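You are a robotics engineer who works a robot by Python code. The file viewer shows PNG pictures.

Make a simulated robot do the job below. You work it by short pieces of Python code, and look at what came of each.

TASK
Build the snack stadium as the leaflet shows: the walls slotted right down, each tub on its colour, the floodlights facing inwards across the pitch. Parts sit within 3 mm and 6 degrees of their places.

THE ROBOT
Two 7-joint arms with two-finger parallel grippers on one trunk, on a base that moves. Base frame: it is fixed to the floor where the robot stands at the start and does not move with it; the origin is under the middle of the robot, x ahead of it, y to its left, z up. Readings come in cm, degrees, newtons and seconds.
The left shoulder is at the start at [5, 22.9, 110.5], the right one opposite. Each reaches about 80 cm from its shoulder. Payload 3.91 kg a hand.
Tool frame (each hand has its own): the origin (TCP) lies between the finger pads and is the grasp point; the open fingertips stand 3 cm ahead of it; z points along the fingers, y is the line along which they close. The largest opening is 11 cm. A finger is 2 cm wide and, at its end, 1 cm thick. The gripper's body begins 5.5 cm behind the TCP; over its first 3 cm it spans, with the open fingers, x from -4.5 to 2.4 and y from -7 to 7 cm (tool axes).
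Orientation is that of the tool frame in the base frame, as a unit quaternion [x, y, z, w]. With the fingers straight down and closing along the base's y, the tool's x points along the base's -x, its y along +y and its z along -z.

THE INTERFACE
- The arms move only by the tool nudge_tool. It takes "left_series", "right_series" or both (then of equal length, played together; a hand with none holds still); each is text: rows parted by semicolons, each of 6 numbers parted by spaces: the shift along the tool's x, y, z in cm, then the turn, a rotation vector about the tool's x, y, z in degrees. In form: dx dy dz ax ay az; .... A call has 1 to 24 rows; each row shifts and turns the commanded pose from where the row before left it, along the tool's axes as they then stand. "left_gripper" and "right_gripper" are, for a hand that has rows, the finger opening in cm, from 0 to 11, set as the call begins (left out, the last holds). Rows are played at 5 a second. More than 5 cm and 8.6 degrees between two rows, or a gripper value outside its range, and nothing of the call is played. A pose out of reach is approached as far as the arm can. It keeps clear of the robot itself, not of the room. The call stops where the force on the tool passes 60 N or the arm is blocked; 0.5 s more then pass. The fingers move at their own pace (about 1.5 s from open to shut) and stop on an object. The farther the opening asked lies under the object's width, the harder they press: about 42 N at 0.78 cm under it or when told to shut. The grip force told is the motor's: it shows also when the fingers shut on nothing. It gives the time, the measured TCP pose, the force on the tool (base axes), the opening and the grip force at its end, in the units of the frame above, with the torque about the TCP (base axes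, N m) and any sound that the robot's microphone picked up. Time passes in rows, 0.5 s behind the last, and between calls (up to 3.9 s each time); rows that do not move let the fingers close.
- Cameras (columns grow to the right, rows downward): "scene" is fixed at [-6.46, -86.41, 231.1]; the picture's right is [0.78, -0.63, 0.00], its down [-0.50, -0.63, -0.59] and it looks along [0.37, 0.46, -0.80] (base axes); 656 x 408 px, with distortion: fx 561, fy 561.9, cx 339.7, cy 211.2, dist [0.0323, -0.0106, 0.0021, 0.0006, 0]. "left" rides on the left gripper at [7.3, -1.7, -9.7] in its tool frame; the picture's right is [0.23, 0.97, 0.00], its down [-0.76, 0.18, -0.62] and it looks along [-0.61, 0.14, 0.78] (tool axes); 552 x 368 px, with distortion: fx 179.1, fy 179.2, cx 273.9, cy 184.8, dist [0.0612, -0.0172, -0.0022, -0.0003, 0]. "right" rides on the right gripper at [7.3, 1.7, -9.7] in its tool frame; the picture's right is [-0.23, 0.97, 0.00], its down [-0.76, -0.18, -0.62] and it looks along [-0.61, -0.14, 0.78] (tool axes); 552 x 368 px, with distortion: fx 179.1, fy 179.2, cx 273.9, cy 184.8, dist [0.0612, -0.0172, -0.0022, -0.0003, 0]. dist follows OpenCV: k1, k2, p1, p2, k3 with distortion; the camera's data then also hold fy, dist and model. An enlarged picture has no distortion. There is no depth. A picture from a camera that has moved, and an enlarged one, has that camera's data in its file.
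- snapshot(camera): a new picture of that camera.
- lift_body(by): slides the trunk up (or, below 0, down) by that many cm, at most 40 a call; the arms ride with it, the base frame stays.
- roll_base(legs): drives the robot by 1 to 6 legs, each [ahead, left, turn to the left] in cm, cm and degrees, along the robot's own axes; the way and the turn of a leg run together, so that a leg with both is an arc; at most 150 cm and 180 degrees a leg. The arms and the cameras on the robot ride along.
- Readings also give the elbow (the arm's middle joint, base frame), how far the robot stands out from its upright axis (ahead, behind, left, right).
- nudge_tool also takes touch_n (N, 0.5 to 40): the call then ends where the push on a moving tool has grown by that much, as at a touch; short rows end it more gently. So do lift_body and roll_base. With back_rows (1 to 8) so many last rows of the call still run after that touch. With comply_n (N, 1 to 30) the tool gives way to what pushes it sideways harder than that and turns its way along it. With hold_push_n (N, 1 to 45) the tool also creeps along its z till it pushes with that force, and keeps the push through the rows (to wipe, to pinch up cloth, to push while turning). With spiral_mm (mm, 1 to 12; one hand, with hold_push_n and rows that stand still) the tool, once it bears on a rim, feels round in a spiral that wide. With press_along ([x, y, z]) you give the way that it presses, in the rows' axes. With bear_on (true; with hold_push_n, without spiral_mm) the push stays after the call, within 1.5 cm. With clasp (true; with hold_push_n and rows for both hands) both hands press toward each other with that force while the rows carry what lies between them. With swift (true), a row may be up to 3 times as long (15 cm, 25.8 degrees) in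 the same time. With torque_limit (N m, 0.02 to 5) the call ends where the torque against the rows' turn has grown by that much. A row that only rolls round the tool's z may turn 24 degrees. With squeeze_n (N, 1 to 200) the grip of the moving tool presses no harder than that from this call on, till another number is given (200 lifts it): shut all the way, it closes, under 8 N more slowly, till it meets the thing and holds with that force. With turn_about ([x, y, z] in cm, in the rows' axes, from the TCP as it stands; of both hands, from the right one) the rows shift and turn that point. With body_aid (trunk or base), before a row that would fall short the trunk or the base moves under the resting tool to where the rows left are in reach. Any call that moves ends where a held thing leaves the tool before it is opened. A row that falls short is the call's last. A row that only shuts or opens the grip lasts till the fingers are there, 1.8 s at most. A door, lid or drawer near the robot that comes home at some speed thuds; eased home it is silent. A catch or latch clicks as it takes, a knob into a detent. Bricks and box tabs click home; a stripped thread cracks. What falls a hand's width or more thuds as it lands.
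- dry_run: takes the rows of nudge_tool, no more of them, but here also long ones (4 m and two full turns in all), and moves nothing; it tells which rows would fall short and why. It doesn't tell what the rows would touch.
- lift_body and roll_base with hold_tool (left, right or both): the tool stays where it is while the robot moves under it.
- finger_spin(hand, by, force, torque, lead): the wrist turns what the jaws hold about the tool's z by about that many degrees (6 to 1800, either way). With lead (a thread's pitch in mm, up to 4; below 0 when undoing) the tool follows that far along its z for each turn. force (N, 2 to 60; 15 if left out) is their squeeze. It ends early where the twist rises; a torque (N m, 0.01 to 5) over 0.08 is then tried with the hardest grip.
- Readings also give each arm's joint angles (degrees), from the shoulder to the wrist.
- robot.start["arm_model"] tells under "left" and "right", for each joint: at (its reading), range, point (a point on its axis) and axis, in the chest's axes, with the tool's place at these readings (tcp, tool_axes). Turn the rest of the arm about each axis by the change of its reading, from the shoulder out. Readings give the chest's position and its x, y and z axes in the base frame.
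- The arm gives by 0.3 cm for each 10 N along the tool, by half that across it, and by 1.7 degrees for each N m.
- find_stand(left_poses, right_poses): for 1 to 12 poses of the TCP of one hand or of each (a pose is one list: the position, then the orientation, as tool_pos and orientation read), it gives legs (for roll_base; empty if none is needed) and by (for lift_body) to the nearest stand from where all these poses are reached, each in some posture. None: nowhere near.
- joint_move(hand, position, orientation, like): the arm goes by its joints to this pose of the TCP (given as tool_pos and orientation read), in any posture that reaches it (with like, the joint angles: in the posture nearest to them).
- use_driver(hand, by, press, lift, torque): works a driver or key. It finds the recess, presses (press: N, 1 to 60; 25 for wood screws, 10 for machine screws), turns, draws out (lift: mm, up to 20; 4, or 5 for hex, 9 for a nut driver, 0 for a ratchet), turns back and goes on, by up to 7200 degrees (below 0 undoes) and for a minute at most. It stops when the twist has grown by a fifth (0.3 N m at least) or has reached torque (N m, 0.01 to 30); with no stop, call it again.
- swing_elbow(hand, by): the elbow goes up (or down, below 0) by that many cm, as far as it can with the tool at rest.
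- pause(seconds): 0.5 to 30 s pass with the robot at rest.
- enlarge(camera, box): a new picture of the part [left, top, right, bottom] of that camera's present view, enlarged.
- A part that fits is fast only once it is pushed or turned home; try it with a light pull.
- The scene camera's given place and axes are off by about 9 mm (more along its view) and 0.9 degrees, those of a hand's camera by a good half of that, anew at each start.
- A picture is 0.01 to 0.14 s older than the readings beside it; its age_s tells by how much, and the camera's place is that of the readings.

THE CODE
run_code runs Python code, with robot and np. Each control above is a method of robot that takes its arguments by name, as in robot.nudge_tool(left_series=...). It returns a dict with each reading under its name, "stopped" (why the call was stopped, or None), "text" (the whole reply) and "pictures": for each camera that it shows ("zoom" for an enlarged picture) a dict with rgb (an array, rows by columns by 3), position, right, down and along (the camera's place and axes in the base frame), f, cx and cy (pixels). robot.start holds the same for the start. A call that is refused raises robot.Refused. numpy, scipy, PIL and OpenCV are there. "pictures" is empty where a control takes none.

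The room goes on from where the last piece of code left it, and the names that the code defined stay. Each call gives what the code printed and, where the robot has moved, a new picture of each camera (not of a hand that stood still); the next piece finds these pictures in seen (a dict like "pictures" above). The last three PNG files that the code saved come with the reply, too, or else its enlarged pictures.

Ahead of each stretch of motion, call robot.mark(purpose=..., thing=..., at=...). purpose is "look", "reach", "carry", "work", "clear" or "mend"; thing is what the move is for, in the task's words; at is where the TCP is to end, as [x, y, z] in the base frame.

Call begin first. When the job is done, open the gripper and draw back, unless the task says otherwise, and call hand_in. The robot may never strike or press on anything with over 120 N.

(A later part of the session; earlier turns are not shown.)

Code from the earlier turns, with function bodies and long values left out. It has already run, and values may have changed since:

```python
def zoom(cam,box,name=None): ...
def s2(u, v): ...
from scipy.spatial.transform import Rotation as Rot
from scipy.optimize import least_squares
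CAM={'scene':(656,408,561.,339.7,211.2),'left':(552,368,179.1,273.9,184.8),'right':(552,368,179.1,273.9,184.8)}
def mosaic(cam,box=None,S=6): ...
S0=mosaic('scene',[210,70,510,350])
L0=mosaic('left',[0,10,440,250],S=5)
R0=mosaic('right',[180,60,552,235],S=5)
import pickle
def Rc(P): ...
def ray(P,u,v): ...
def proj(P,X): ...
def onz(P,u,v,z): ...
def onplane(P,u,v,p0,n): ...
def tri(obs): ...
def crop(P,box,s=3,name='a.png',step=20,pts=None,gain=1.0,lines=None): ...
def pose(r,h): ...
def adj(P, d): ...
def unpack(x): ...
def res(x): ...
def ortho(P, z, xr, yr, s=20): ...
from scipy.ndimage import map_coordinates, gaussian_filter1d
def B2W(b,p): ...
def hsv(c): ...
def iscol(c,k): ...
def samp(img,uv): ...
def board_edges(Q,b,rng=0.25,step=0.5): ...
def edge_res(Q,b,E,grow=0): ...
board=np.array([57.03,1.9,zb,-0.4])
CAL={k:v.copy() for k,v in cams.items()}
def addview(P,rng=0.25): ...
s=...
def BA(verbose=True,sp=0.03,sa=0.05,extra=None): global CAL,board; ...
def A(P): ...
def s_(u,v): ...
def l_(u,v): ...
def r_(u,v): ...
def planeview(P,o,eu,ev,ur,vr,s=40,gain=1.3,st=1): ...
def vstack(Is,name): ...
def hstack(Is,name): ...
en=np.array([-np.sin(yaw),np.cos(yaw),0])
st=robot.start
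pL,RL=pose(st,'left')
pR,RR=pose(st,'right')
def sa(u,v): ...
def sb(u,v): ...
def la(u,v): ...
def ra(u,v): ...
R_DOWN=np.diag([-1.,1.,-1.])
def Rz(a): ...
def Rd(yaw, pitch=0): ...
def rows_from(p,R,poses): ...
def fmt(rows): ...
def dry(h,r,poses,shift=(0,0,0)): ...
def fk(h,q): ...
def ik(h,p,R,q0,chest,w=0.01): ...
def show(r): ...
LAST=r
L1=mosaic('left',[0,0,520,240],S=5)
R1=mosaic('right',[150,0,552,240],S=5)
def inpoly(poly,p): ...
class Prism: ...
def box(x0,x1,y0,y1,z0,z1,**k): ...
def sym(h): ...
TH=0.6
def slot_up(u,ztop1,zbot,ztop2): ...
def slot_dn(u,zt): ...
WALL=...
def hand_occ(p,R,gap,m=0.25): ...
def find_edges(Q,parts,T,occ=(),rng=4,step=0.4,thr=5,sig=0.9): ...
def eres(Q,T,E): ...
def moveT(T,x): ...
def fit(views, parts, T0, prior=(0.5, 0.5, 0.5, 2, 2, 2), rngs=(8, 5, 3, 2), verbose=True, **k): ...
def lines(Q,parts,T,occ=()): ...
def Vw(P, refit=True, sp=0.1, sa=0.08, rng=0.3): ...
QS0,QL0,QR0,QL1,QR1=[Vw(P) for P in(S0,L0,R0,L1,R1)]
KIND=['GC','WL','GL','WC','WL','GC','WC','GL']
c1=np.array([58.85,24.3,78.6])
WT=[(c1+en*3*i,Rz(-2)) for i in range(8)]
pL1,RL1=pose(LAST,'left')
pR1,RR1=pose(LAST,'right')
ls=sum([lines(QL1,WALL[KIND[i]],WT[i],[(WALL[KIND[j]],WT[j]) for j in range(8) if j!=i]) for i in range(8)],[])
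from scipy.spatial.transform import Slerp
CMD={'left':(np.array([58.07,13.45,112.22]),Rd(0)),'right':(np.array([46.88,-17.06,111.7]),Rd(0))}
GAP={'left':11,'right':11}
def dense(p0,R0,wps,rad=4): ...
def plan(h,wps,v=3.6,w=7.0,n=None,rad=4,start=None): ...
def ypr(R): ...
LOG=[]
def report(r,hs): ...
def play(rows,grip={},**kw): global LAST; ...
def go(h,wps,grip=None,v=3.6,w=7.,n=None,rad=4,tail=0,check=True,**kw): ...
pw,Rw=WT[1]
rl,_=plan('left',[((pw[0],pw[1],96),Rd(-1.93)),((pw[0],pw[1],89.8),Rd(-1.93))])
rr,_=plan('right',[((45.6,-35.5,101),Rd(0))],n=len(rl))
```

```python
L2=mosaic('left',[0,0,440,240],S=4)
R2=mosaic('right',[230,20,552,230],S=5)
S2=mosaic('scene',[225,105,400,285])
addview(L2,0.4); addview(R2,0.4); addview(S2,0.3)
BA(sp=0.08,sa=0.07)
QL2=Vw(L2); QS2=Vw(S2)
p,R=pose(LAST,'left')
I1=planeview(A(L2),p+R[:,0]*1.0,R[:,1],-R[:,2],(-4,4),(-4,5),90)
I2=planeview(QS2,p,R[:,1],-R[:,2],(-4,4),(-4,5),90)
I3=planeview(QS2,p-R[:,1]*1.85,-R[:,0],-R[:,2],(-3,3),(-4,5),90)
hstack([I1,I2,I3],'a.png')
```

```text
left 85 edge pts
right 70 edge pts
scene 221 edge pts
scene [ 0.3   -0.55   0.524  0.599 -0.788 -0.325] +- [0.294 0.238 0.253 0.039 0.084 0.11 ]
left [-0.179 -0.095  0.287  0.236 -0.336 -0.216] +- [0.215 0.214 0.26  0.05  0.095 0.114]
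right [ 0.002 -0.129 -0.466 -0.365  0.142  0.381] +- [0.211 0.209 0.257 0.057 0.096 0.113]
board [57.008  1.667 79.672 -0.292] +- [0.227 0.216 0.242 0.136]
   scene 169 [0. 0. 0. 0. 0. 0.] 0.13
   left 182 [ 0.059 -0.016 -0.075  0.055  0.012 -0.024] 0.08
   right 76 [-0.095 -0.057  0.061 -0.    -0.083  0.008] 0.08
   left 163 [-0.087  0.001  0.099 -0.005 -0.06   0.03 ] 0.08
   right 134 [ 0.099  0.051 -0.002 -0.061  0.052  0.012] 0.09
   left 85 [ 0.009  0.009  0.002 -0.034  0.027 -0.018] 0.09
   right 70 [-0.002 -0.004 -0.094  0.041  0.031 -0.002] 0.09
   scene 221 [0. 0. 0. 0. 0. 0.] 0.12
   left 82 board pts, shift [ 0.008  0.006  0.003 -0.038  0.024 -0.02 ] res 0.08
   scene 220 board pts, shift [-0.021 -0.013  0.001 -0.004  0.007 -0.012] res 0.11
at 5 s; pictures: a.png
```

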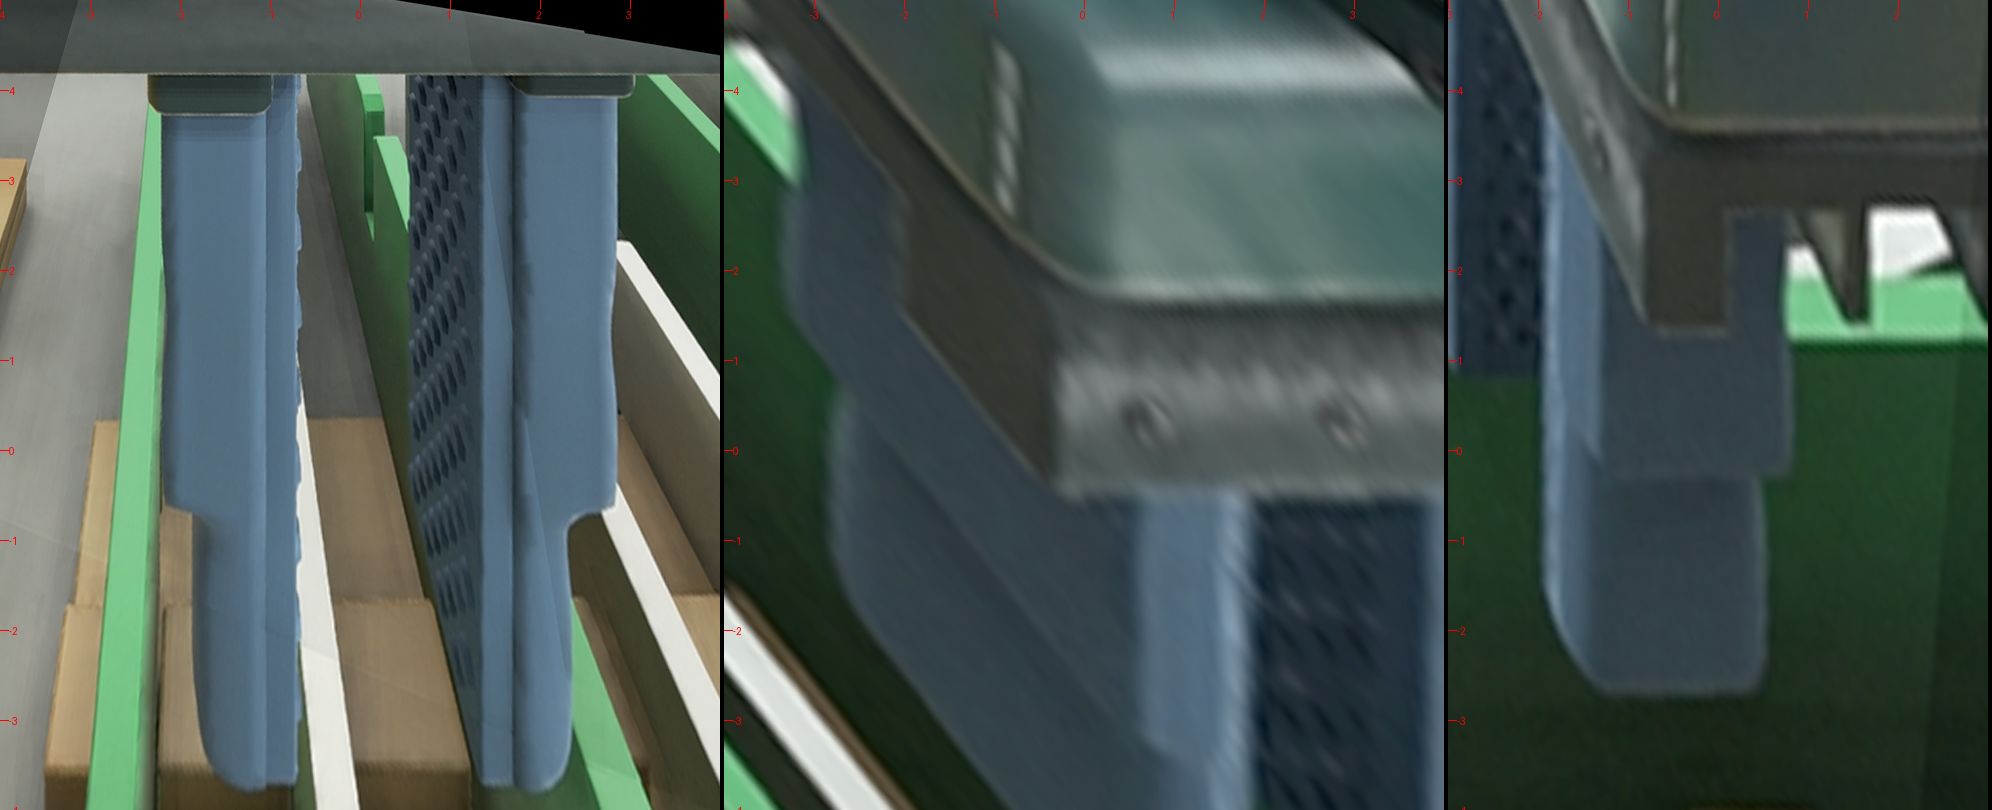

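```python
def incam(P,p,R): return R.T@(P['position']-p),(R.T@Rc(P)).T.round(4).tolist()
for nm,P,(p,R) in [('L0',L0,(pL,RL)),('st',st['pictures']['left'],(pL,RL)),('L1',L1,(pL1,RL1)),('L2',L2,pose(LAST,'left')),('last',LAST['pictures']['left'],pose(LAST,'left')),('seen',seen['left'],pose(LAST,'left')),('R0',R0,(pR,RR)),('R1',R1,(pR1,RR1)),('R2',R2,pose(LAST,'right'))]:
    print(nm,P['position'],*incam(P,p,R))
s=robot.snapshot(camera='left'); print(s['text'],s['pictures']['left']['position'])
```

```text
Traceback (most recent call last):
  File "code23", line 3, in <module>
    for nm,P,(p,R) in [('L0',L0,(pL,RL)),('st',st['pictures']['left'],(pL,RL)),('L1',L1,(pL1,RL1)),('L2',L2,pose(LAST,'left')),('last',LAST['pictures']['left'],pose(LAST,'left')),('seen',seen['left'],pose(LAST,'left')),('R0',R0,(pR,RR)),('R1',R1,(pR1,RR1)),('R2',R2,pose(LAST,'right'))]:
                                                                                                                                       ~~~~~~~~~~~~~~~~^^^^^^^^
KeyError: 'left'
at 5 s; pictures: none, as the robot has not moved
```

```python
for nm,P,(p,R) in [('L0',L0,(pL,RL)),('st',st['pictures']['left'],(pL,RL)),('L1',L1,(pL1,RL1)),('L2',L2,pose(LAST,'left')),('seen',seen['left'],pose(LAST,'left')),('R0',R0,(pR,RR)),('R1',R1,(pR1,RR1)),('R2',R2,pose(LAST,'right'))]:
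    print(nm,P['position'],*incam(P,p,R))
s=robot.snapshot(camera='left'); print(s['text'],s['pictures']['left']['position'])
```

```text
L0 [ 34.82  11.55 122.12] [ 7.174 -1.955 -9.87 ] [[0.2255, 0.9743, -0.0017], [-0.7627, 0.1754, -0.6225], [-0.6062, 0.1417, 0.7826]]
st [ 34.82  11.55 122.12] [ 7.174 -1.955 -9.87 ] [[0.2255, 0.9743, -0.0017], [-0.7627, 0.1754, -0.6225], [-0.6062, 0.1417, 0.7826]]
L1 [ 50.74  11.71 122.23] [ 7.37  -1.7   -9.961] [[0.2285, 0.9735, -0.0024], [-0.7633, 0.1776, -0.6211], [-0.6042, 0.1438, 0.7837]]
L2 [51.6  25.69 99.62] [ 7.387 -1.677 -9.854] [[0.2257, 0.9742, -0.0003], [-0.7624, 0.1765, -0.6226], [-0.6064, 0.1408, 0.7826]]
seen [51.6  25.69 99.62] [ 7.387 -1.677 -9.854] [[0.2257, 0.9742, -0.0003], [-0.7624, 0.1765, -0.6226], [-0.6064, 0.1408, 0.7826]]
R0 [ 23.46 -15.3  121.55] [ 7.44   1.77  -9.816] [[-0.2269, 0.9739, 0.0006], [-0.7618, -0.1771, -0.6231], [-0.6068, -0.1418, 0.7821]]
R1 [ 39.41 -15.39 121.44] [ 7.44   1.699 -9.707] [[-0.228, 0.9736, 0.0033], [-0.7627, -0.1765, -0.6222], [-0.6052, -0.1444, 0.7828]]
R2 [ 38.36 -33.85 110.76] [ 7.18   1.78  -9.786] [[-0.2282, 0.9736, 0.002], [-0.7618, -0.1772, -0.6231], [-0.6064, -0.1437, 0.7821]]
taken [51.6  25.69 99.62]
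at 5 s; pictures: none, as the robot has not moved
```

```python
def ortho3(M): U,_,V=np.linalg.svd(M); return U@V
MNT={'left':(np.array([7.32,-1.73,-9.75]),ortho3(np.array([[0.227,0.9739,0],[-0.7623,0.1772,-0.6225],[-0.606,0.1417,0.7826]]).T)),
'right':(np.array([7.32,1.73,-9.75]),ortho3(np.array([[-0.227,0.9739,0],[-0.7623,-0.1772,-0.6225],[-0.606,-0.1417,0.7826]]).T))}
def mount(h):
    m,M=MNT[h]; d=CAL[h]; return m+M@d[:3],M@Rot.from_rotvec(np.radians(d[3:])).as_matrix()
def toolof(Q):
    m,M=mount(Q['cam']); R=Rc(Q)@M.T; return Q['position']-R@m,R
def intool(P):
    m,M=mount(P['cam']); Q=dict(P); Q['position']=m; Q['right'],Q['down'],Q['along']=M.T; return Q
print(mount('left')[0],mount('right')[0])
Is=[]
for P,g in((L0,10.99),(L2,1.72)):
    for sg in(-1,1):
        Is.append(planeview(intool(P),[1,sg*g/2,0],[0,1,0],[0,0,-1],(-2.4,2.4),(-4,5),90))
hstack(Is,'a.png')
Is=[planeview(intool(P),[0,g/2,0],[1,0,0],[0,0,-1],(-2.4,2.4),(-4,5),90) for P,g in((L0,10.99),(L2,1.72))]+[planeview(intool(L0),[0,-10.99/2,0],[1,0,0],[0,0,-1],(-2.4,2.4),(-4,5),90)]
hstack(Is,'b.png')
```

```text
[ 7.178 -1.881 -9.466] [  7.701   1.821 -10.034]
at 5 s; pictures: a.png, b.png
```

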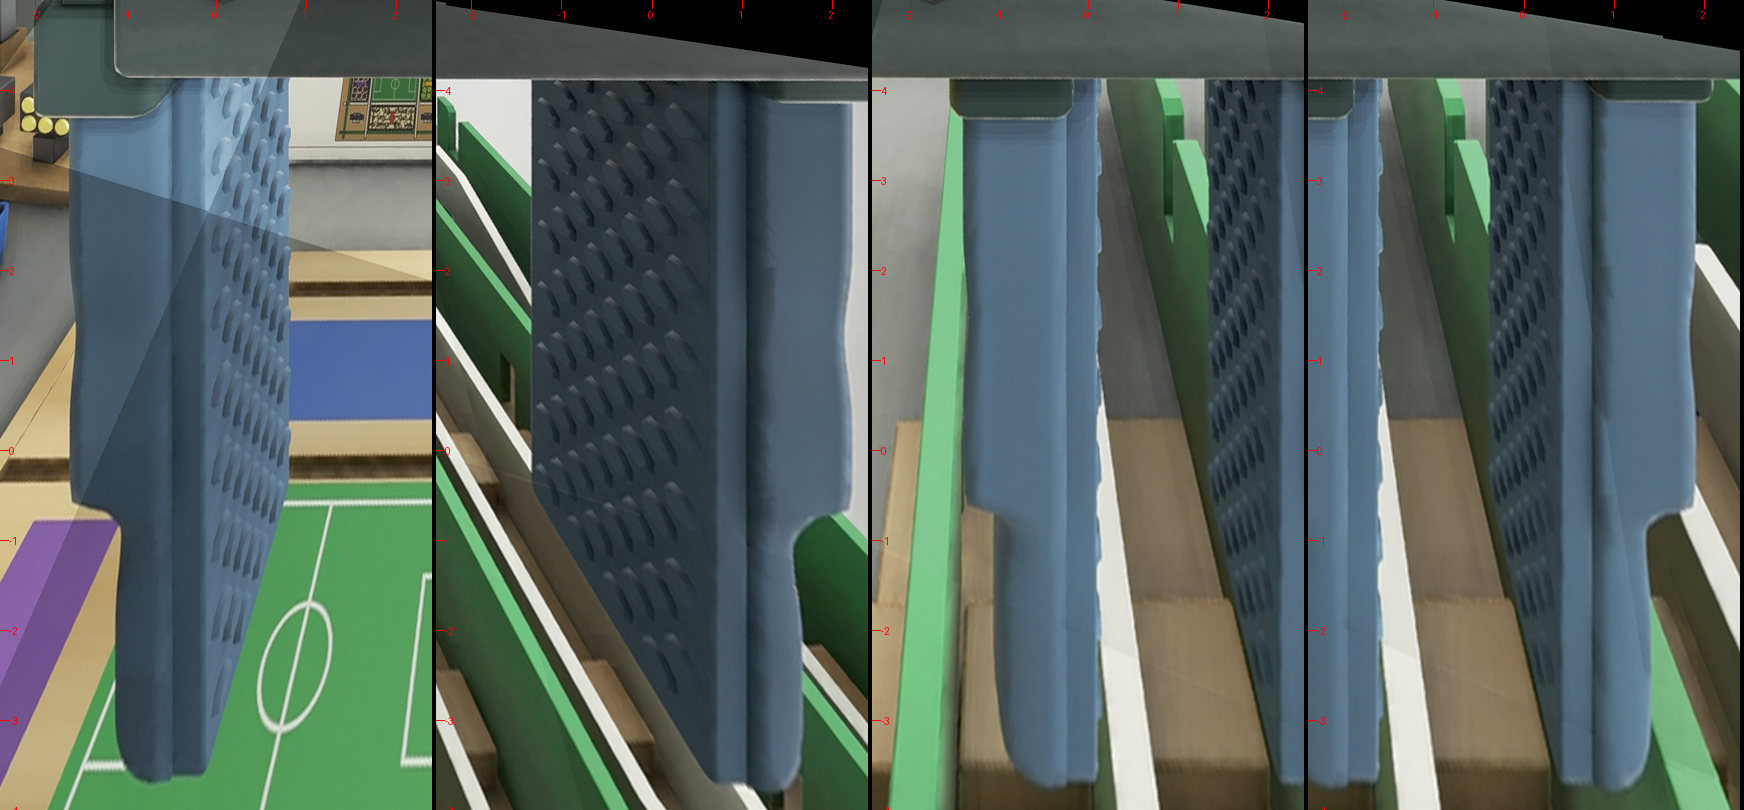

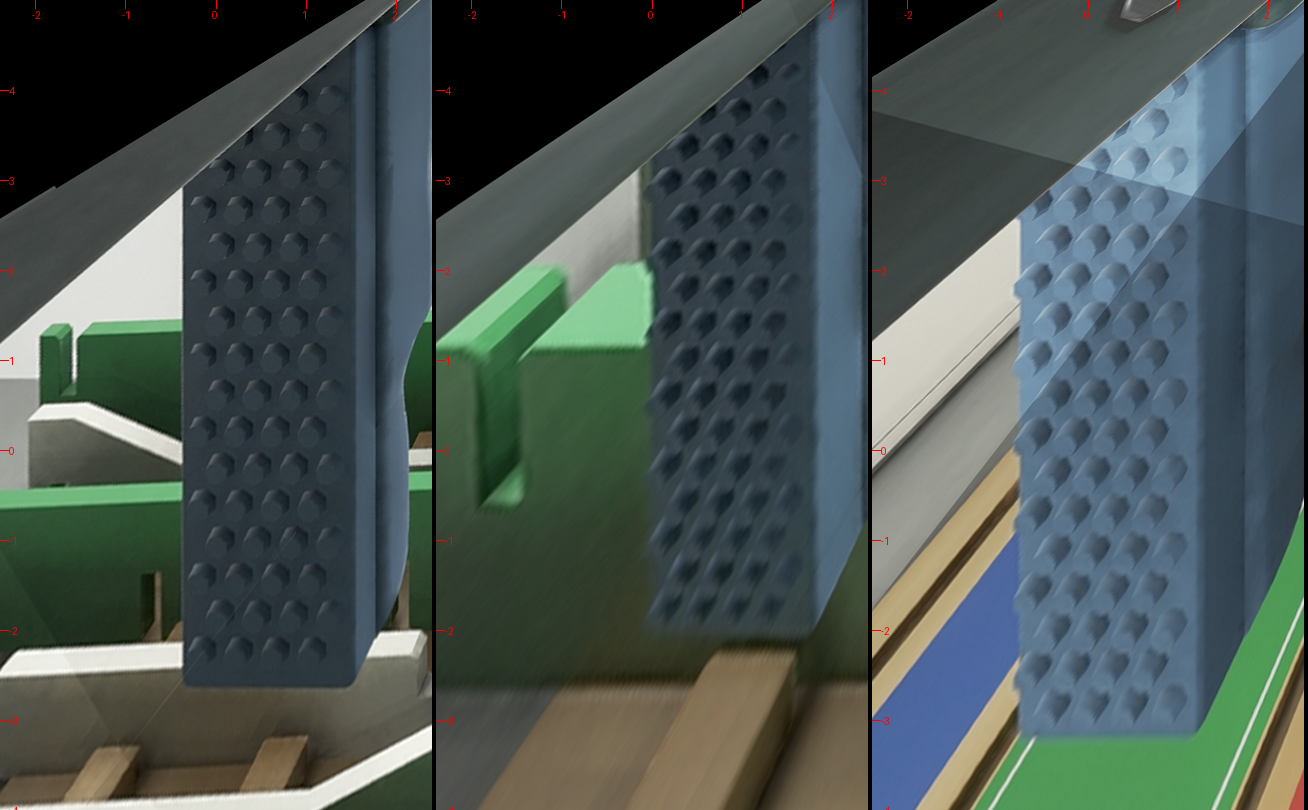

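```python
R2b=mosaic('right',[180,110,400,250],S=5)
Is=[]
for P,g in((R0,11.0),(R2b,2.58)):
    for sg in(-1,1):
        Is.append(planeview(intool(P),[1,sg*g/2,0],[0,1,0],[0,0,-1],(-2.4,2.4),(-4,5),90))
hstack(Is,'a.png')
Is=[planeview(intool(R0),[0,sg*5.6,0],[1,0,0],[0,0,-1],(-2.4,2.4),(-4,5),90) for sg in(-1,1)]+[planeview(intool(R2b),[0,-1.39,0],[1,0,0],[0,0,-1],(-2.4,2.4),(-4,5),90)]
hstack(Is,'b.png')
```

```text
at 5 s; pictures: a.png, b.png
```

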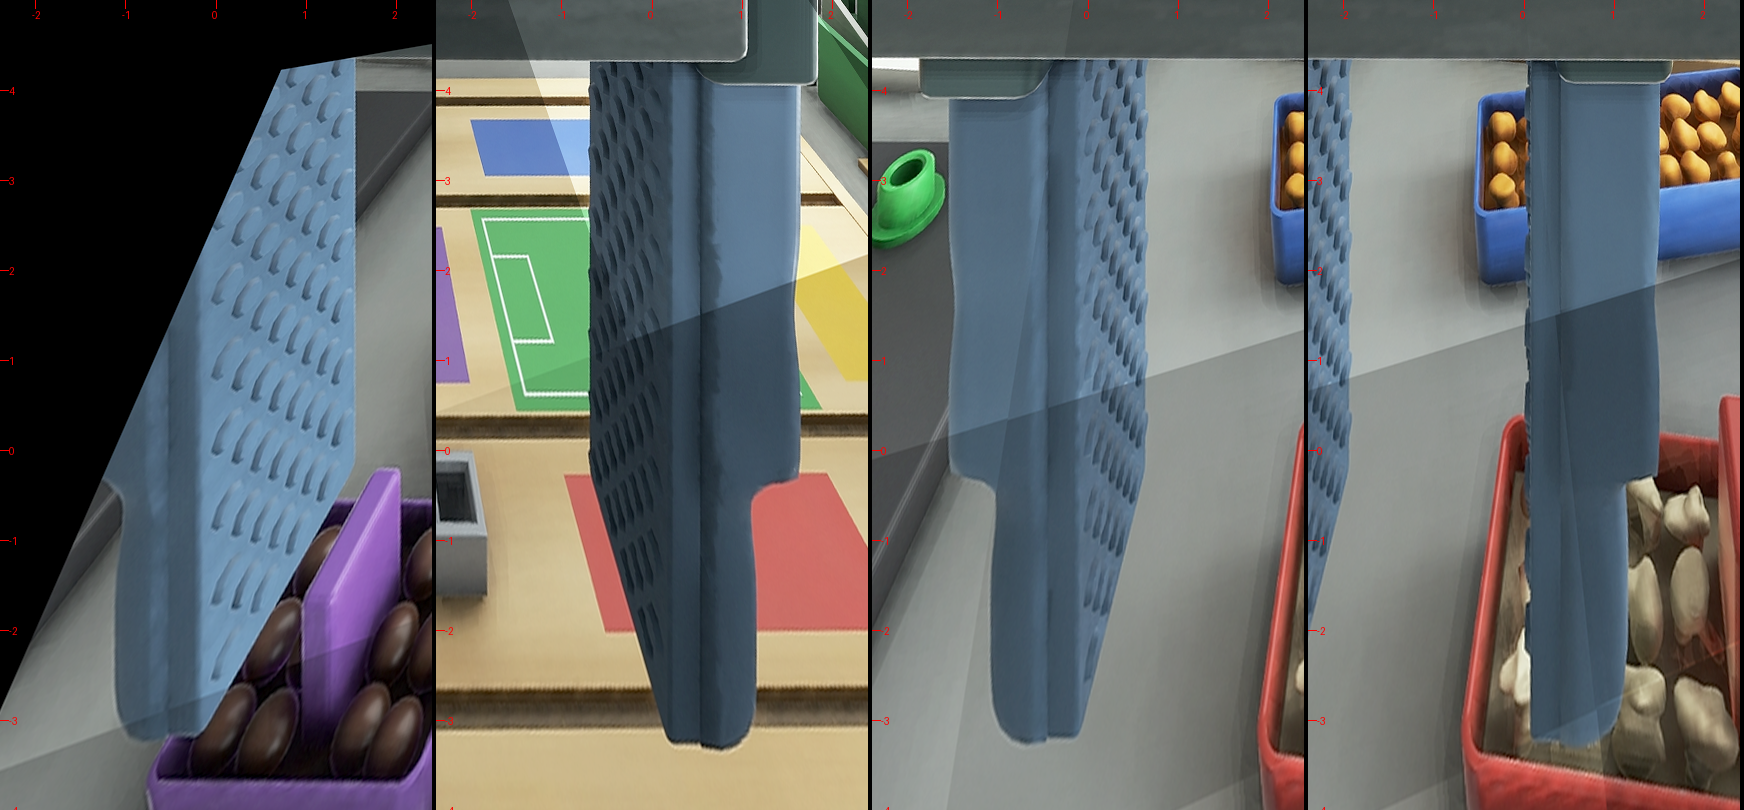

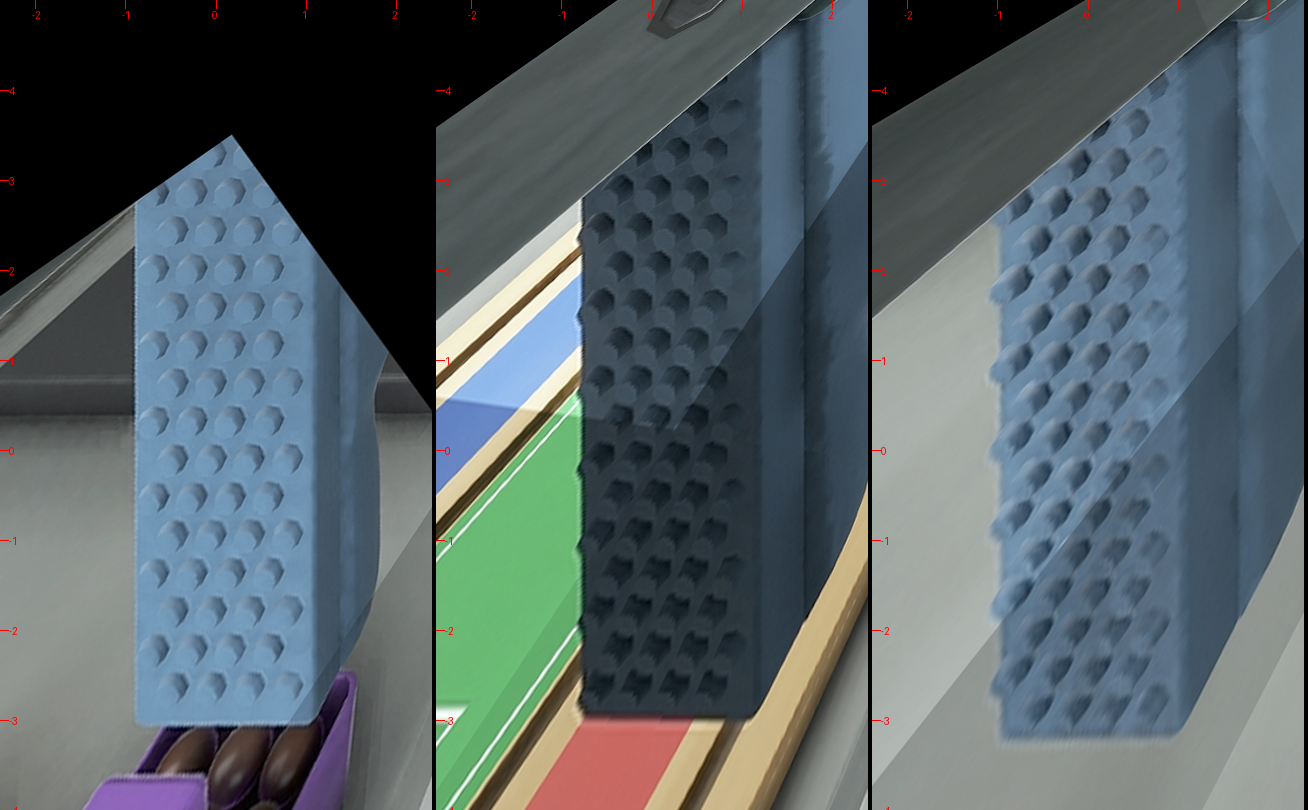

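```python
MPRI={'left':np.array([6.83,-2.03,-9.5]),'right':np.array([7.55,1.82,-10.05])}
def extra(cal,b):
    return np.concatenate([(MNT[h][0]+MNT[h][1]@cal[h][:3]-MPRI[h])/[.05,.025,.05] for h in('left','right')])
def bT(b): return b[:3].copy(),Rz(b[3])
def rebase(T,b0,b1):
    (p0,R0_),(p1,R1_)=bT(b0),bT(b1); M=R1_@R0_.T; return p1+M@(T[0]-p0),M@T[1]
bold=np.array([57.016,1.632,79.681,-0.36])
BA(sp=0.08,sa=0.07,extra=extra); print(mount('left')[0],mount('right')[0])
QS0,QL0,QR0,QL1,QR1,QL2,QS2=[Vw(P) for P in(S0,L0,R0,L1,R1,L2,S2)]
WT=[rebase(T,bold,board) for T in WT]
tl=toolof(QL2); print('tool by sight',tl[0],ypr(tl[1]),'cmd',CMD['left'][0])
for i in range(8):
    oc=[(WALL[KIND[j]],WT[j]) for j in range(8) if j!=i]
    WT[i]=fit([(QS0,oc+hand_occ(pL,RL,11,1)+hand_occ(pR,RR,11,1)),(QL0,oc+hand_occ(pL,RL,11)),(QR0,oc+hand_occ(pR,RR,11)),(QL1,oc+hand_occ(pL1,RL1,11)),(QR1,oc+hand_occ(pR1,RR1,11)),(QL2,oc+hand_occ(*tl,1.7))],WALL[KIND[i]],WT[i],rngs=(5,3,2))
print('wall in tool',tl[1].T@(WT[1][0]-tl[0]))
```

```text
scene [ 0.26  -0.598  0.532  0.6   -0.685 -0.188] +- [0.19  0.136 0.074 0.039 0.064 0.083]
left [-0.388  0.145  0.441  0.24  -0.433 -0.079] +- [0.027 0.046 0.045 0.05  0.08  0.088]
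right [ 0.029  0.007 -0.38  -0.381  0.03   0.514] +- [0.026 0.045 0.044 0.057 0.077 0.089]
board [57.267  1.541 79.696 -0.464] +- [0.053 0.052 0.052 0.101]
   scene 169 [ 0. -0.  0.  0.  0.  0.] 0.13
   left 182 [ 0.134 -0.029 -0.086  0.055  0.014 -0.021] 0.08
   right 76 [-0.093 -0.034  0.078 -0.008 -0.087  0.011] 0.08
   left 163 [-0.057 -0.017  0.086 -0.    -0.061  0.034] 0.08
   right 134 [ 0.055  0.09   0.02  -0.064  0.048  0.011] 0.09
   left 85 [ 0.042  0.019  0.014 -0.04   0.023 -0.017] 0.09
   right 70 [-0.059 -0.001 -0.1    0.051  0.03   0.   ] 0.09
   scene 221 [0. 0. 0. 0. 0. 0.] 0.12
[ 6.854 -2.02  -9.495] [  7.538   1.811 -10.052]
   scene 161 board pts, shift [ 0.022 -0.013 -0.016 -0.004 -0.008  0.019] res 0.11
   left 180 board pts, shift [ 0.14  -0.032 -0.088  0.053  0.009 -0.029] res 0.08
   right 77 board pts, shift [-0.1   -0.032  0.073 -0.01  -0.081  0.005] res 0.07
   left 175 board pts, shift [-0.057 -0.007  0.091  0.014 -0.059  0.034] res 0.08
   right 142 board pts, shift [ 0.041  0.099  0.037 -0.044  0.068  0.018] res 0.09
   left 85 board pts, shift [ 0.039  0.022  0.017 -0.034  0.023 -0.012] res 0.07
   scene 220 board pts, shift [-0.022 -0.014  0.001 -0.004  0.007 -0.012] res 0.11
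tool by sight [58.992 27.216 89.869] [-1.652 -0.042 -0.209] cmd [58.907 27.267 89.8  ]
 fit p [59.101 24.158 78.67 ] ypr [-2.036  0.038  0.221] sd [0.003 0.003 0.003 0.033 0.024 0.014] n [243, 259, 201, 251, 284, 82] med [0.22, 0.21, 0.37, 0.29, 0.26, 0.83]
 fit p [59.205 27.157 78.65 ] ypr [-2.037  0.042  0.236] sd [0.004 0.004 0.005 0.051 0.025 0.014] n [204, 241, 127, 243, 127, 87] med [0.21, 0.16, 0.19, 0.2, 0.43, 0.78]
 fit p [59.325 30.158 78.638] ypr [-2.067  0.003  0.091] sd [0.003 0.005 0.004 0.045 0.024 0.016] n [195, 250, 149, 268, 131, 110] med [0.18, 0.24, 0.21, 0.23, 0.24, 0.57]
 fit p [59.418 33.132 78.649] ypr [-1.98   0.079 -0.097] sd [0.006 0.007 0.008 0.101 0.037 0.027] n [96, 169, 41, 166, 28, 72] med [0.26, 0.06, 0.18, 0.17, 0.3, 0.56]
 fit p [59.531 36.17  78.629] ypr [-2.038  0.027  0.212] sd [0.004 0.005 0.006 0.057 0.03  0.023] n [185, 178, 110, 187, 90, 99] med [0.35, 0.16, 0.18, 0.21, 0.32, 0.78]
 fit p [59.639 39.145 78.646] ypr [-2.072 -0.001 -0.055] sd [0.006 0.016 0.008 0.168 0.048 0.043] n [89, 108, 97, 155, 20, 96] med [0.4, 0.22, 0.13, 0.19, 0.35, 0.56]
 fit p [59.753 42.131 78.629] ypr [-2.095 -0.054 -0.418] sd [0.011 0.017 0.017 0.125 0.072 0.057] n [73, 85, 33, 119, 3, 40] med [0.27, 0.11, 0.16, 0.12, 1.2, 0.36]
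 fit p [59.858 45.209 78.634] ypr [-2.091 -0.03   0.537] sd [0.004 0.01  0.008 0.095 0.034 0.03 ] n [145, 118, 73, 183, 3, 40] med [0.29, 0.33, 0.4, 0.28, 0.39, 0.63]
wall in tool [-0.206 -0.012 11.22 ]
at 5 s; pictures: none, as the robot has not moved
```

```python
CMD['left']=tl
def grip(h,g,n=1,**k): return play({h:np.zeros((n,6))},{h:g},**k)
pw,Rw=WT[1]; tgt=np.array([pw[0],pw[1],pw[2]+4.65])
robot.mark(purpose='reach',thing='white long wall',at=tgt.tolist())
r=go('left',[(tgt,Rd(-2.04))],v=1.6)
r=grip('left',0)
```

```text
left pos [59.29 27.19 83.35] ypr [-2.062 -0.004 -0.229] | minus cmd [0.085 0.033 0.05 ] [-0.229  0.004 -0.022] | F [-1.3, -0.7, -0.3] M [-0.01, 0.0, 0.0] gap 1.72 grip 0.2 q [84.7, 58.7, -98.4, 107.7, -96.6, 78.4, -132.4]
stopped: None | time_s: 6.3 | left joints allow a turn about the tool's z of: [40.0, -300.0] | chest [16.13, 0.04, 110.49]
left pos [59.27 27.17 83.33] ypr [-2.178 -0.223  0.348] | minus cmd [0.065 0.013 0.03 ] [ 0.34  -0.235 -0.137] | F [0.3, 0.0, 1.2] M [0.05, -0.02, 0.02] gap 0.47 grip 42.0 q [84.7, 58.7, -98.5, 108.0, -97.2, 78.5, -131.9]
stopped: None | time_s: 6.8 | left joints allow a turn about the tool's z of: [40.0, -300.0] | chest [16.13, 0.04, 110.49]
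at 7 s; pictures: scene, left
```

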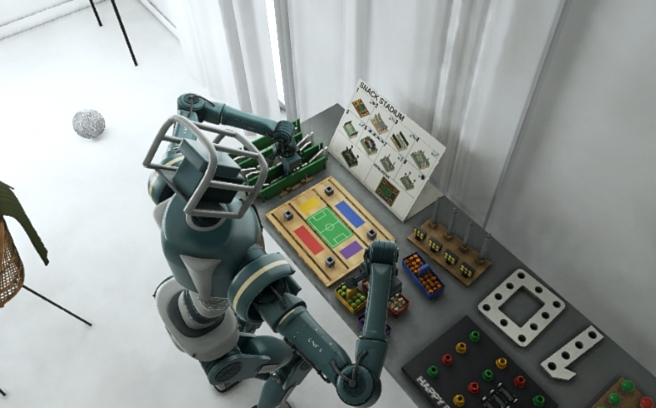

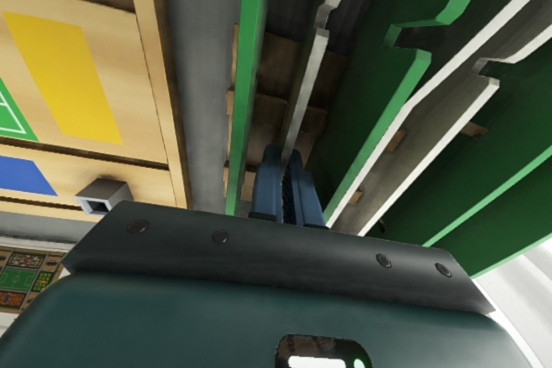

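```python
p=CMD['left'][0]; by=board[3]
hov=B2W(board,[5,0,1.0+4.65])
robot.mark(purpose='carry',thing='white long wall',at=B2W(board,[5,0,4.05]).tolist())
r=go('left',[((p[0],p[1],94.5),Rd(-2.04),3),((hov[0],hov[1],93),Rd(90+by),4),(hov,Rd(90+by))],v=3.2,w=7.8)
```

```text
left pos [62.28  1.6  85.35] ypr [89.352  0.162 -0.001] | minus cmd [0.013 0.1   0.004] [-0.162  0.001 -0.185] | F [-0.2, -0.3, -0.4] M [-0.02, -0.03, -0.02] gap 0.49 grip 42.7 q [87.6, 15.4, -98.7, 87.7, -91.9, 80.5, -18.1]
stopped: None | time_s: 11.1 | left joints allow a turn about the tool's z of: [150.0, -190.0] | chest [16.09, -0.01, 110.78]
at 11 s; pictures: scene, left
```

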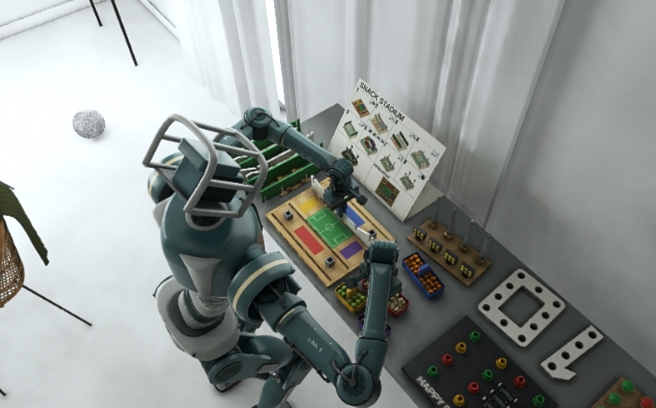

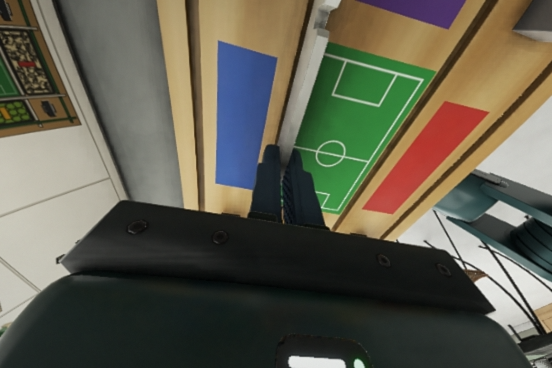

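```python
def boxfor(cam,X,m=6):
    P=A(robot.snapshot(camera=cam)['pictures'][cam]|{'cam':cam}); uv=proj(P,np.array(X)); W,H=CAM[cam][:2]
    return [max(0,uv[:,0].min()-m),max(0,uv[:,1].min()-m),min(W,uv[:,0].max()+m),min(H,uv[:,1].max()+m)]
L3=mosaic('left',[150,0,500,230],S=3)
S3=mosaic('scene',[265,165,400,285])
R3=mosaic('right',[390,20,552,200],S=5)
addview(L3,0.4); BA(False,sp=0.08,sa=0.07,extra=extra); print(board,mount('left')[0])
QL,QS,QR=Vw(L3),Vw(S3),Vw(R3)
tl=toolof(QL); print('tool by sight',tl[0],ypr(tl[1]),'cmd',CMD['left'][0],ypr(CMD['left'][1]))
def held(t,dz): return t[0]+t[1]@np.array([0,0,dz]),t[1]@R_DOWN
T0=held(tl,4.65)
oc=hand_occ(*tl,0.5,.15)+[(box(4,10,-4.5,2,-14,-7),tl)]
Ts=fit([(QL,oc),(QS,oc),(QR,oc)],WALL['WL'],T0,prior=(.3,.1,.3,1,1,1))
def inB(T):
    p,R=bT(board); return R.T@(T[0]-p),Rot.from_matrix(R.T@T[1]).as_euler('ZYX',degrees=True)
print('in board',inB(Ts)); print('in tool',tl[1].T@(Ts[0]-tl[0]),np.degrees(Rot.from_matrix(T0[1].T@Ts[1]).as_rotvec()))
crop(QS,[0,0,810,720],2,'a.png',step=50,lines=lines(QS,WALL['WL'],Ts,oc))
crop(QL,[200,0,800,600],2,'b.png',step=50,lines=lines(QL,WALL['WL'],Ts,oc))
crop(QR,[0,0,810,900],1.5,'c.png',step=50,lines=lines(QR,WALL['WL'],Ts,oc))
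```

```text
left 120 edge pts
[57.263  1.549 79.7   -0.448] [ 6.862 -2.019 -9.493]
   left 125 board pts, shift [ 0.006 -0.022  0.004 -0.03  -0.059  0.053] res 0.09
   scene 189 board pts, shift [-0.055 -0.059  0.035 -0.02   0.018 -0.01 ] res 0.1
   right 88 board pts, shift [-0.05  -0.024 -0.099  0.04   0.027  0.017] res 0.1
tool by sight [62.135  1.476 85.376] [89.278  0.114 -0.095] cmd [62.267  1.5   85.346] [89.536  0.    -0.   ]
 fit p [62.227  1.513 80.575] ypr [89.241  0.486 -0.461] sd [0.013 0.009 0.014 0.071 0.047 0.021] n [0, 184, 168] med [0.2, 0.26]
in board (array([4.964, 0.004, 0.875]), array([89.69 ,  0.486, -0.461]))
in tool [-0.048 -0.084  4.801] [-0.365  0.373 -0.035]
at 11 s; pictures: a.png, b.png, c.png
```

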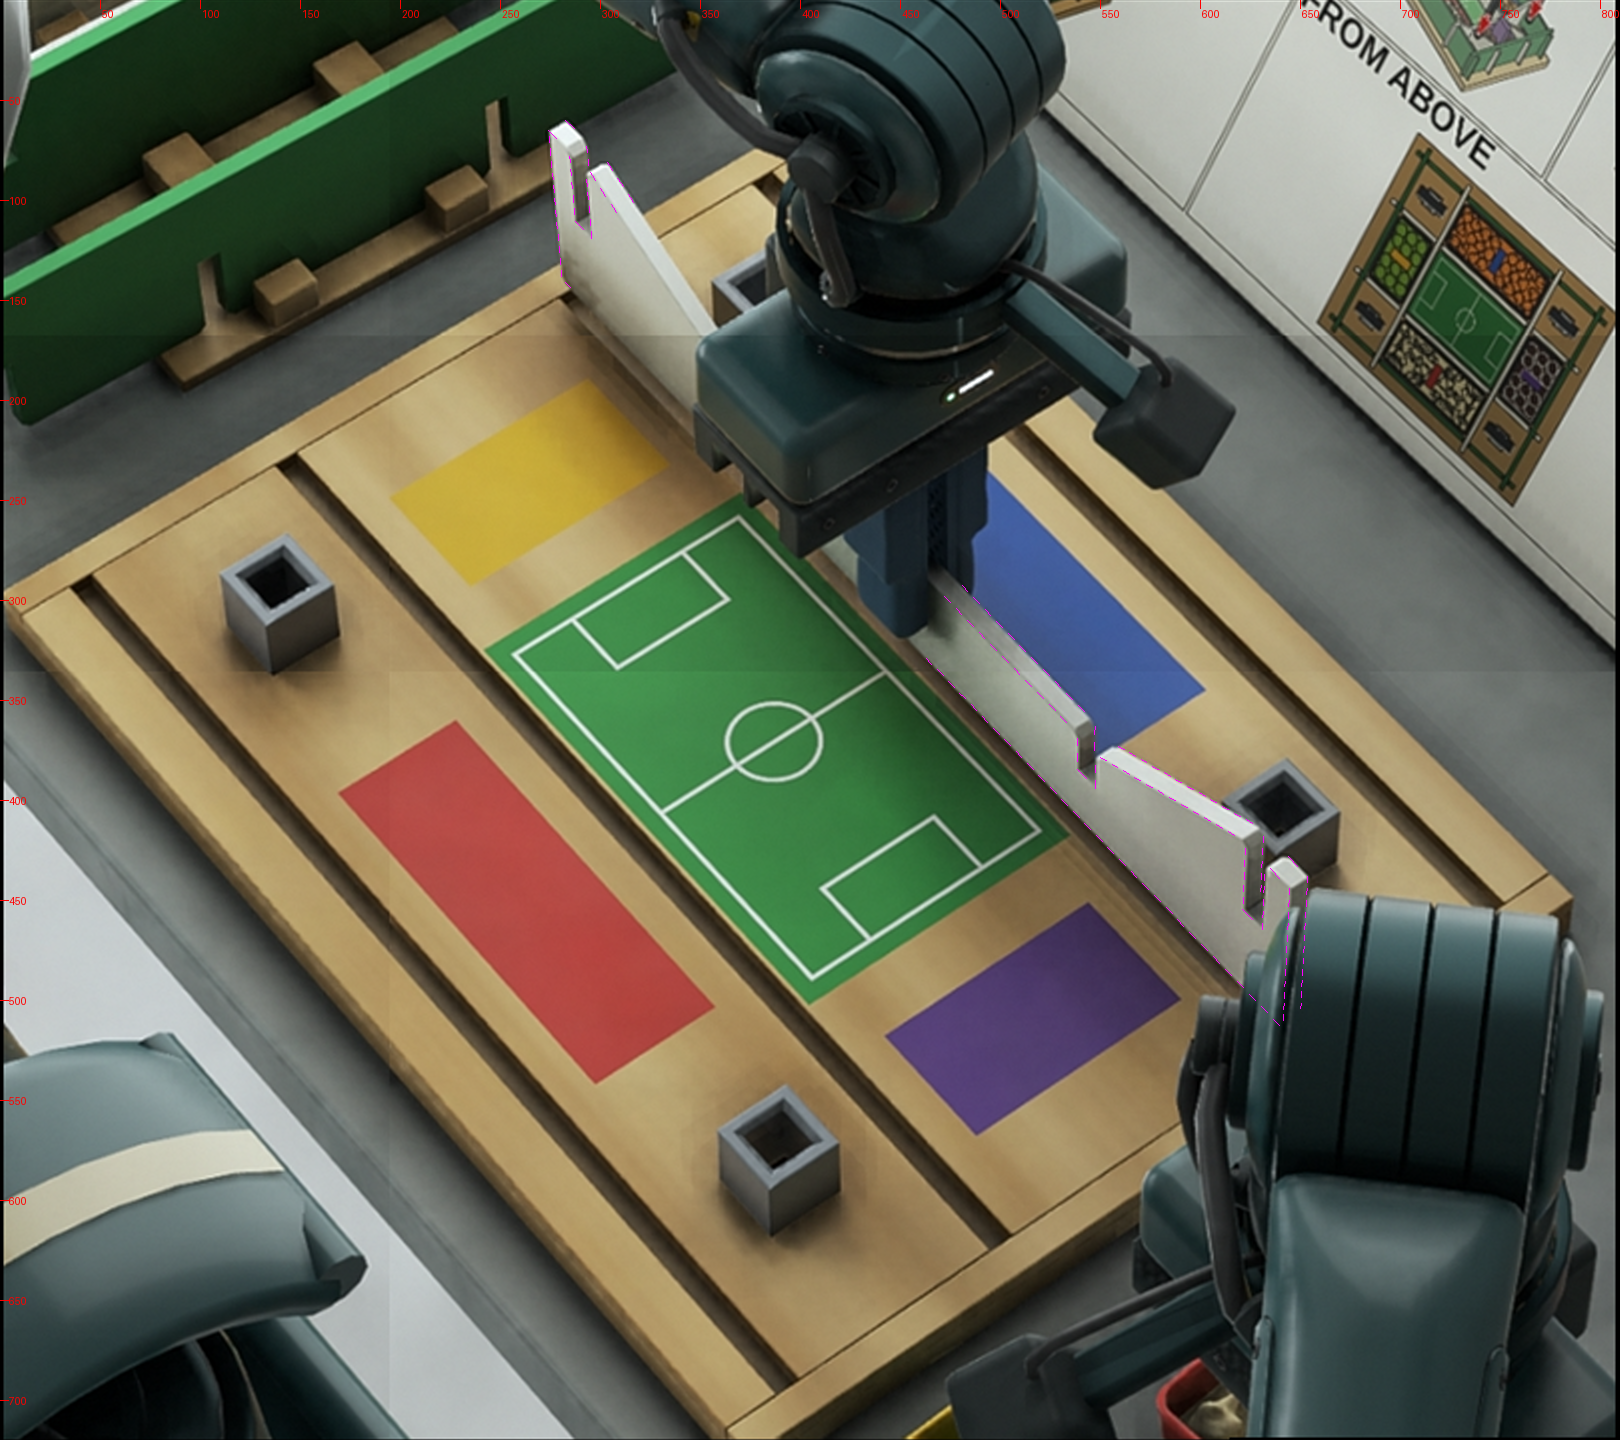

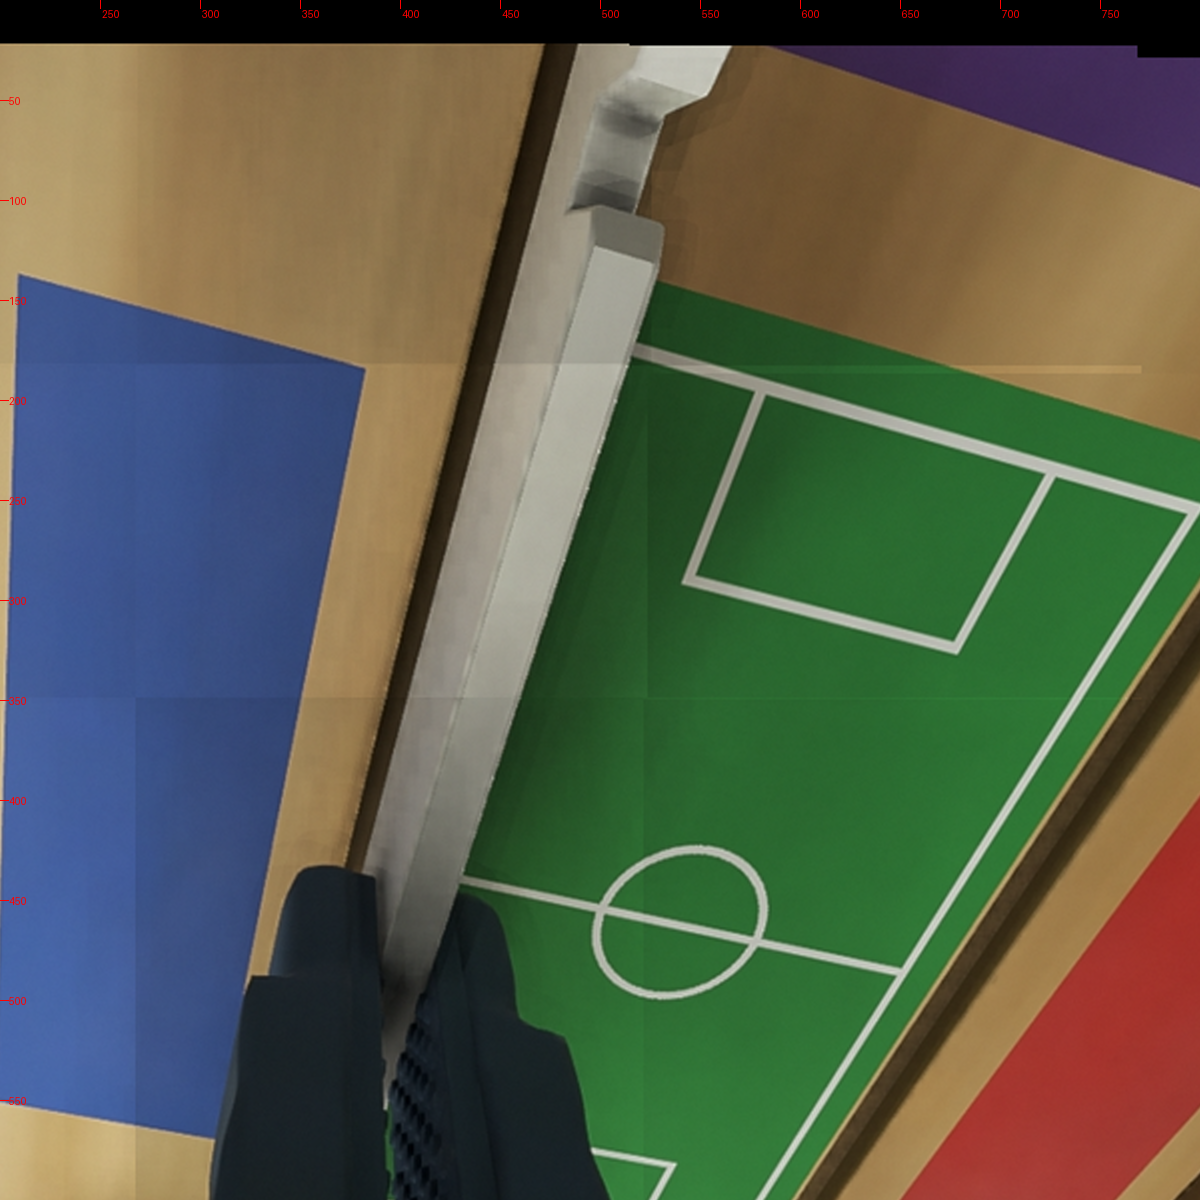

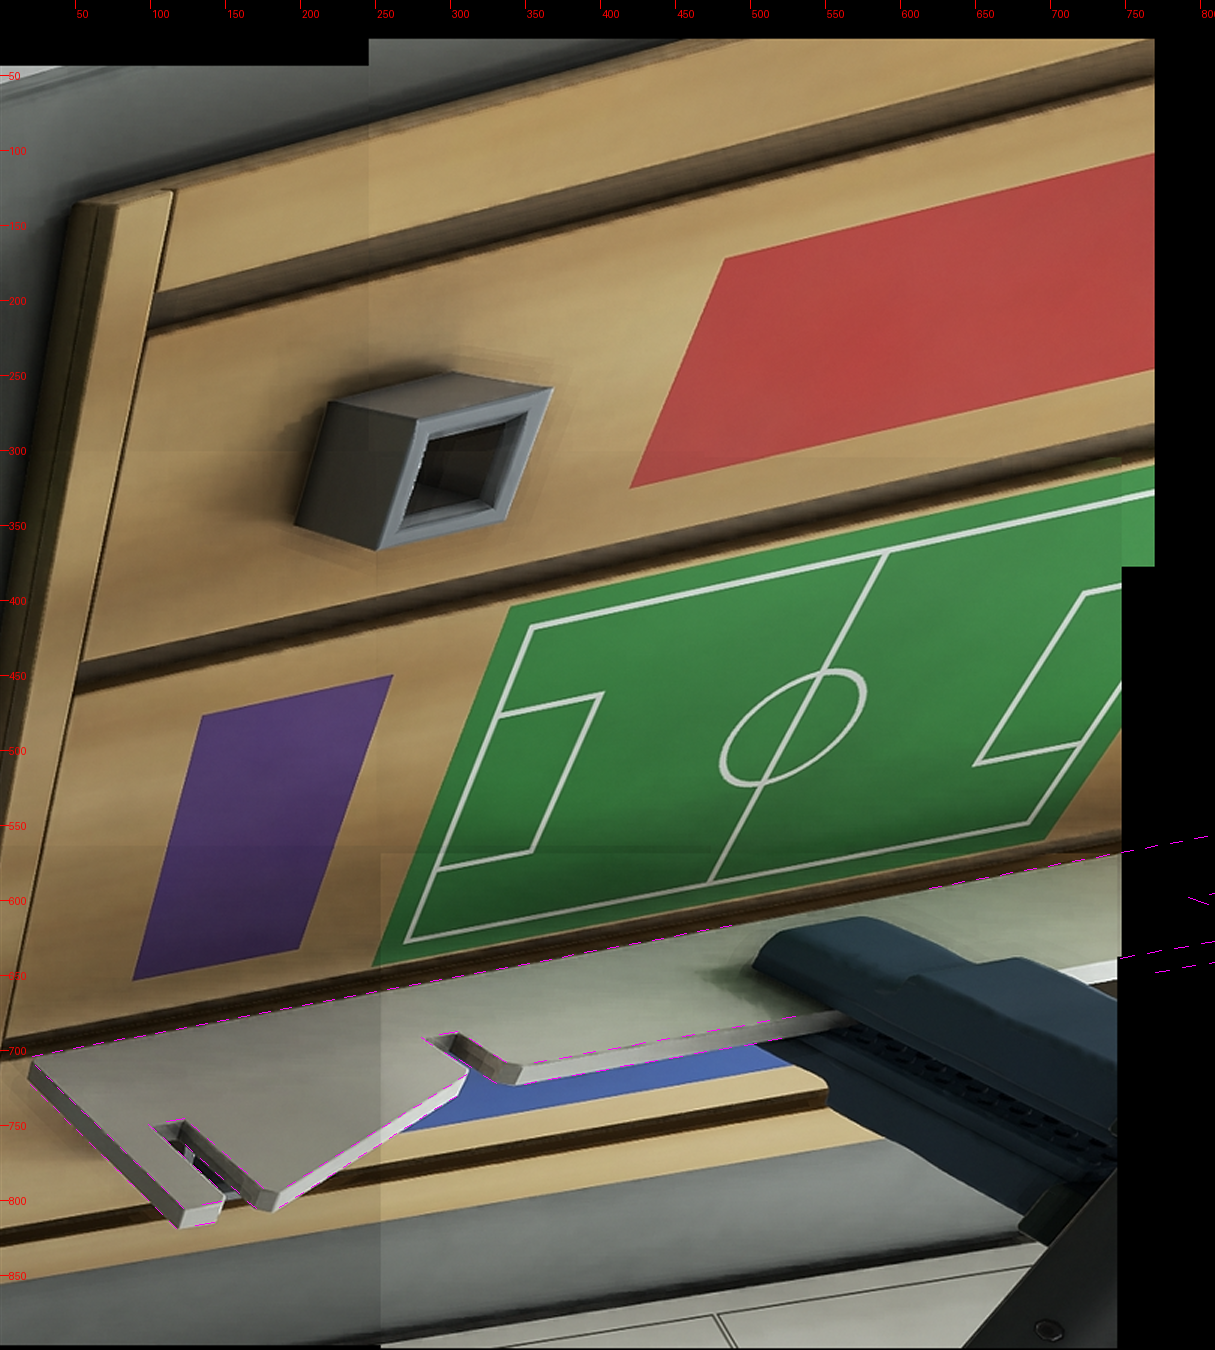

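```python
oc0=hand_occ(*tl,0.5,.15)
Ts=fit([(QL,oc0),(QS,oc),(QR,oc)],WALL['WL'],Ts,prior=(.3,.1,.3,1,1,1))
print('in board',inB(Ts)); print('in tool',tl[1].T@(Ts[0]-tl[0]),np.degrees(Rot.from_matrix(T0[1].T@Ts[1]).as_rotvec()))
pb,Rb=bT(board)
I1=planeview(QL,pb,-Rb[:,1],Rb[:,0],(0,8),(-6.5,13),60,st=.5)
I2=planeview(QR,pb,-Rb[:,1],Rb[:,0],(9,18),(-14.5,5),60,st=.5)
I3=planeview(QL2,pb,-Rb[:,1],Rb[:,0],(-18,-9),(-5,14.5),60,st=.5)
hstack([I1,I2,I3],'a.png')
```

```text
fit p [62.187  1.484 80.622] ypr [89.219  0.463 -0.289] sd [0.007 0.006 0.008 0.082 0.045 0.02 ] n [61, 184, 169] med [0.85, 0.28, 0.42]
in board (array([ 4.924, -0.026,  0.922]), array([89.667,  0.463, -0.289]))
in tool [-0.018 -0.044  4.754] [-0.193  0.349 -0.058]
at 11 s; pictures: a.png
```

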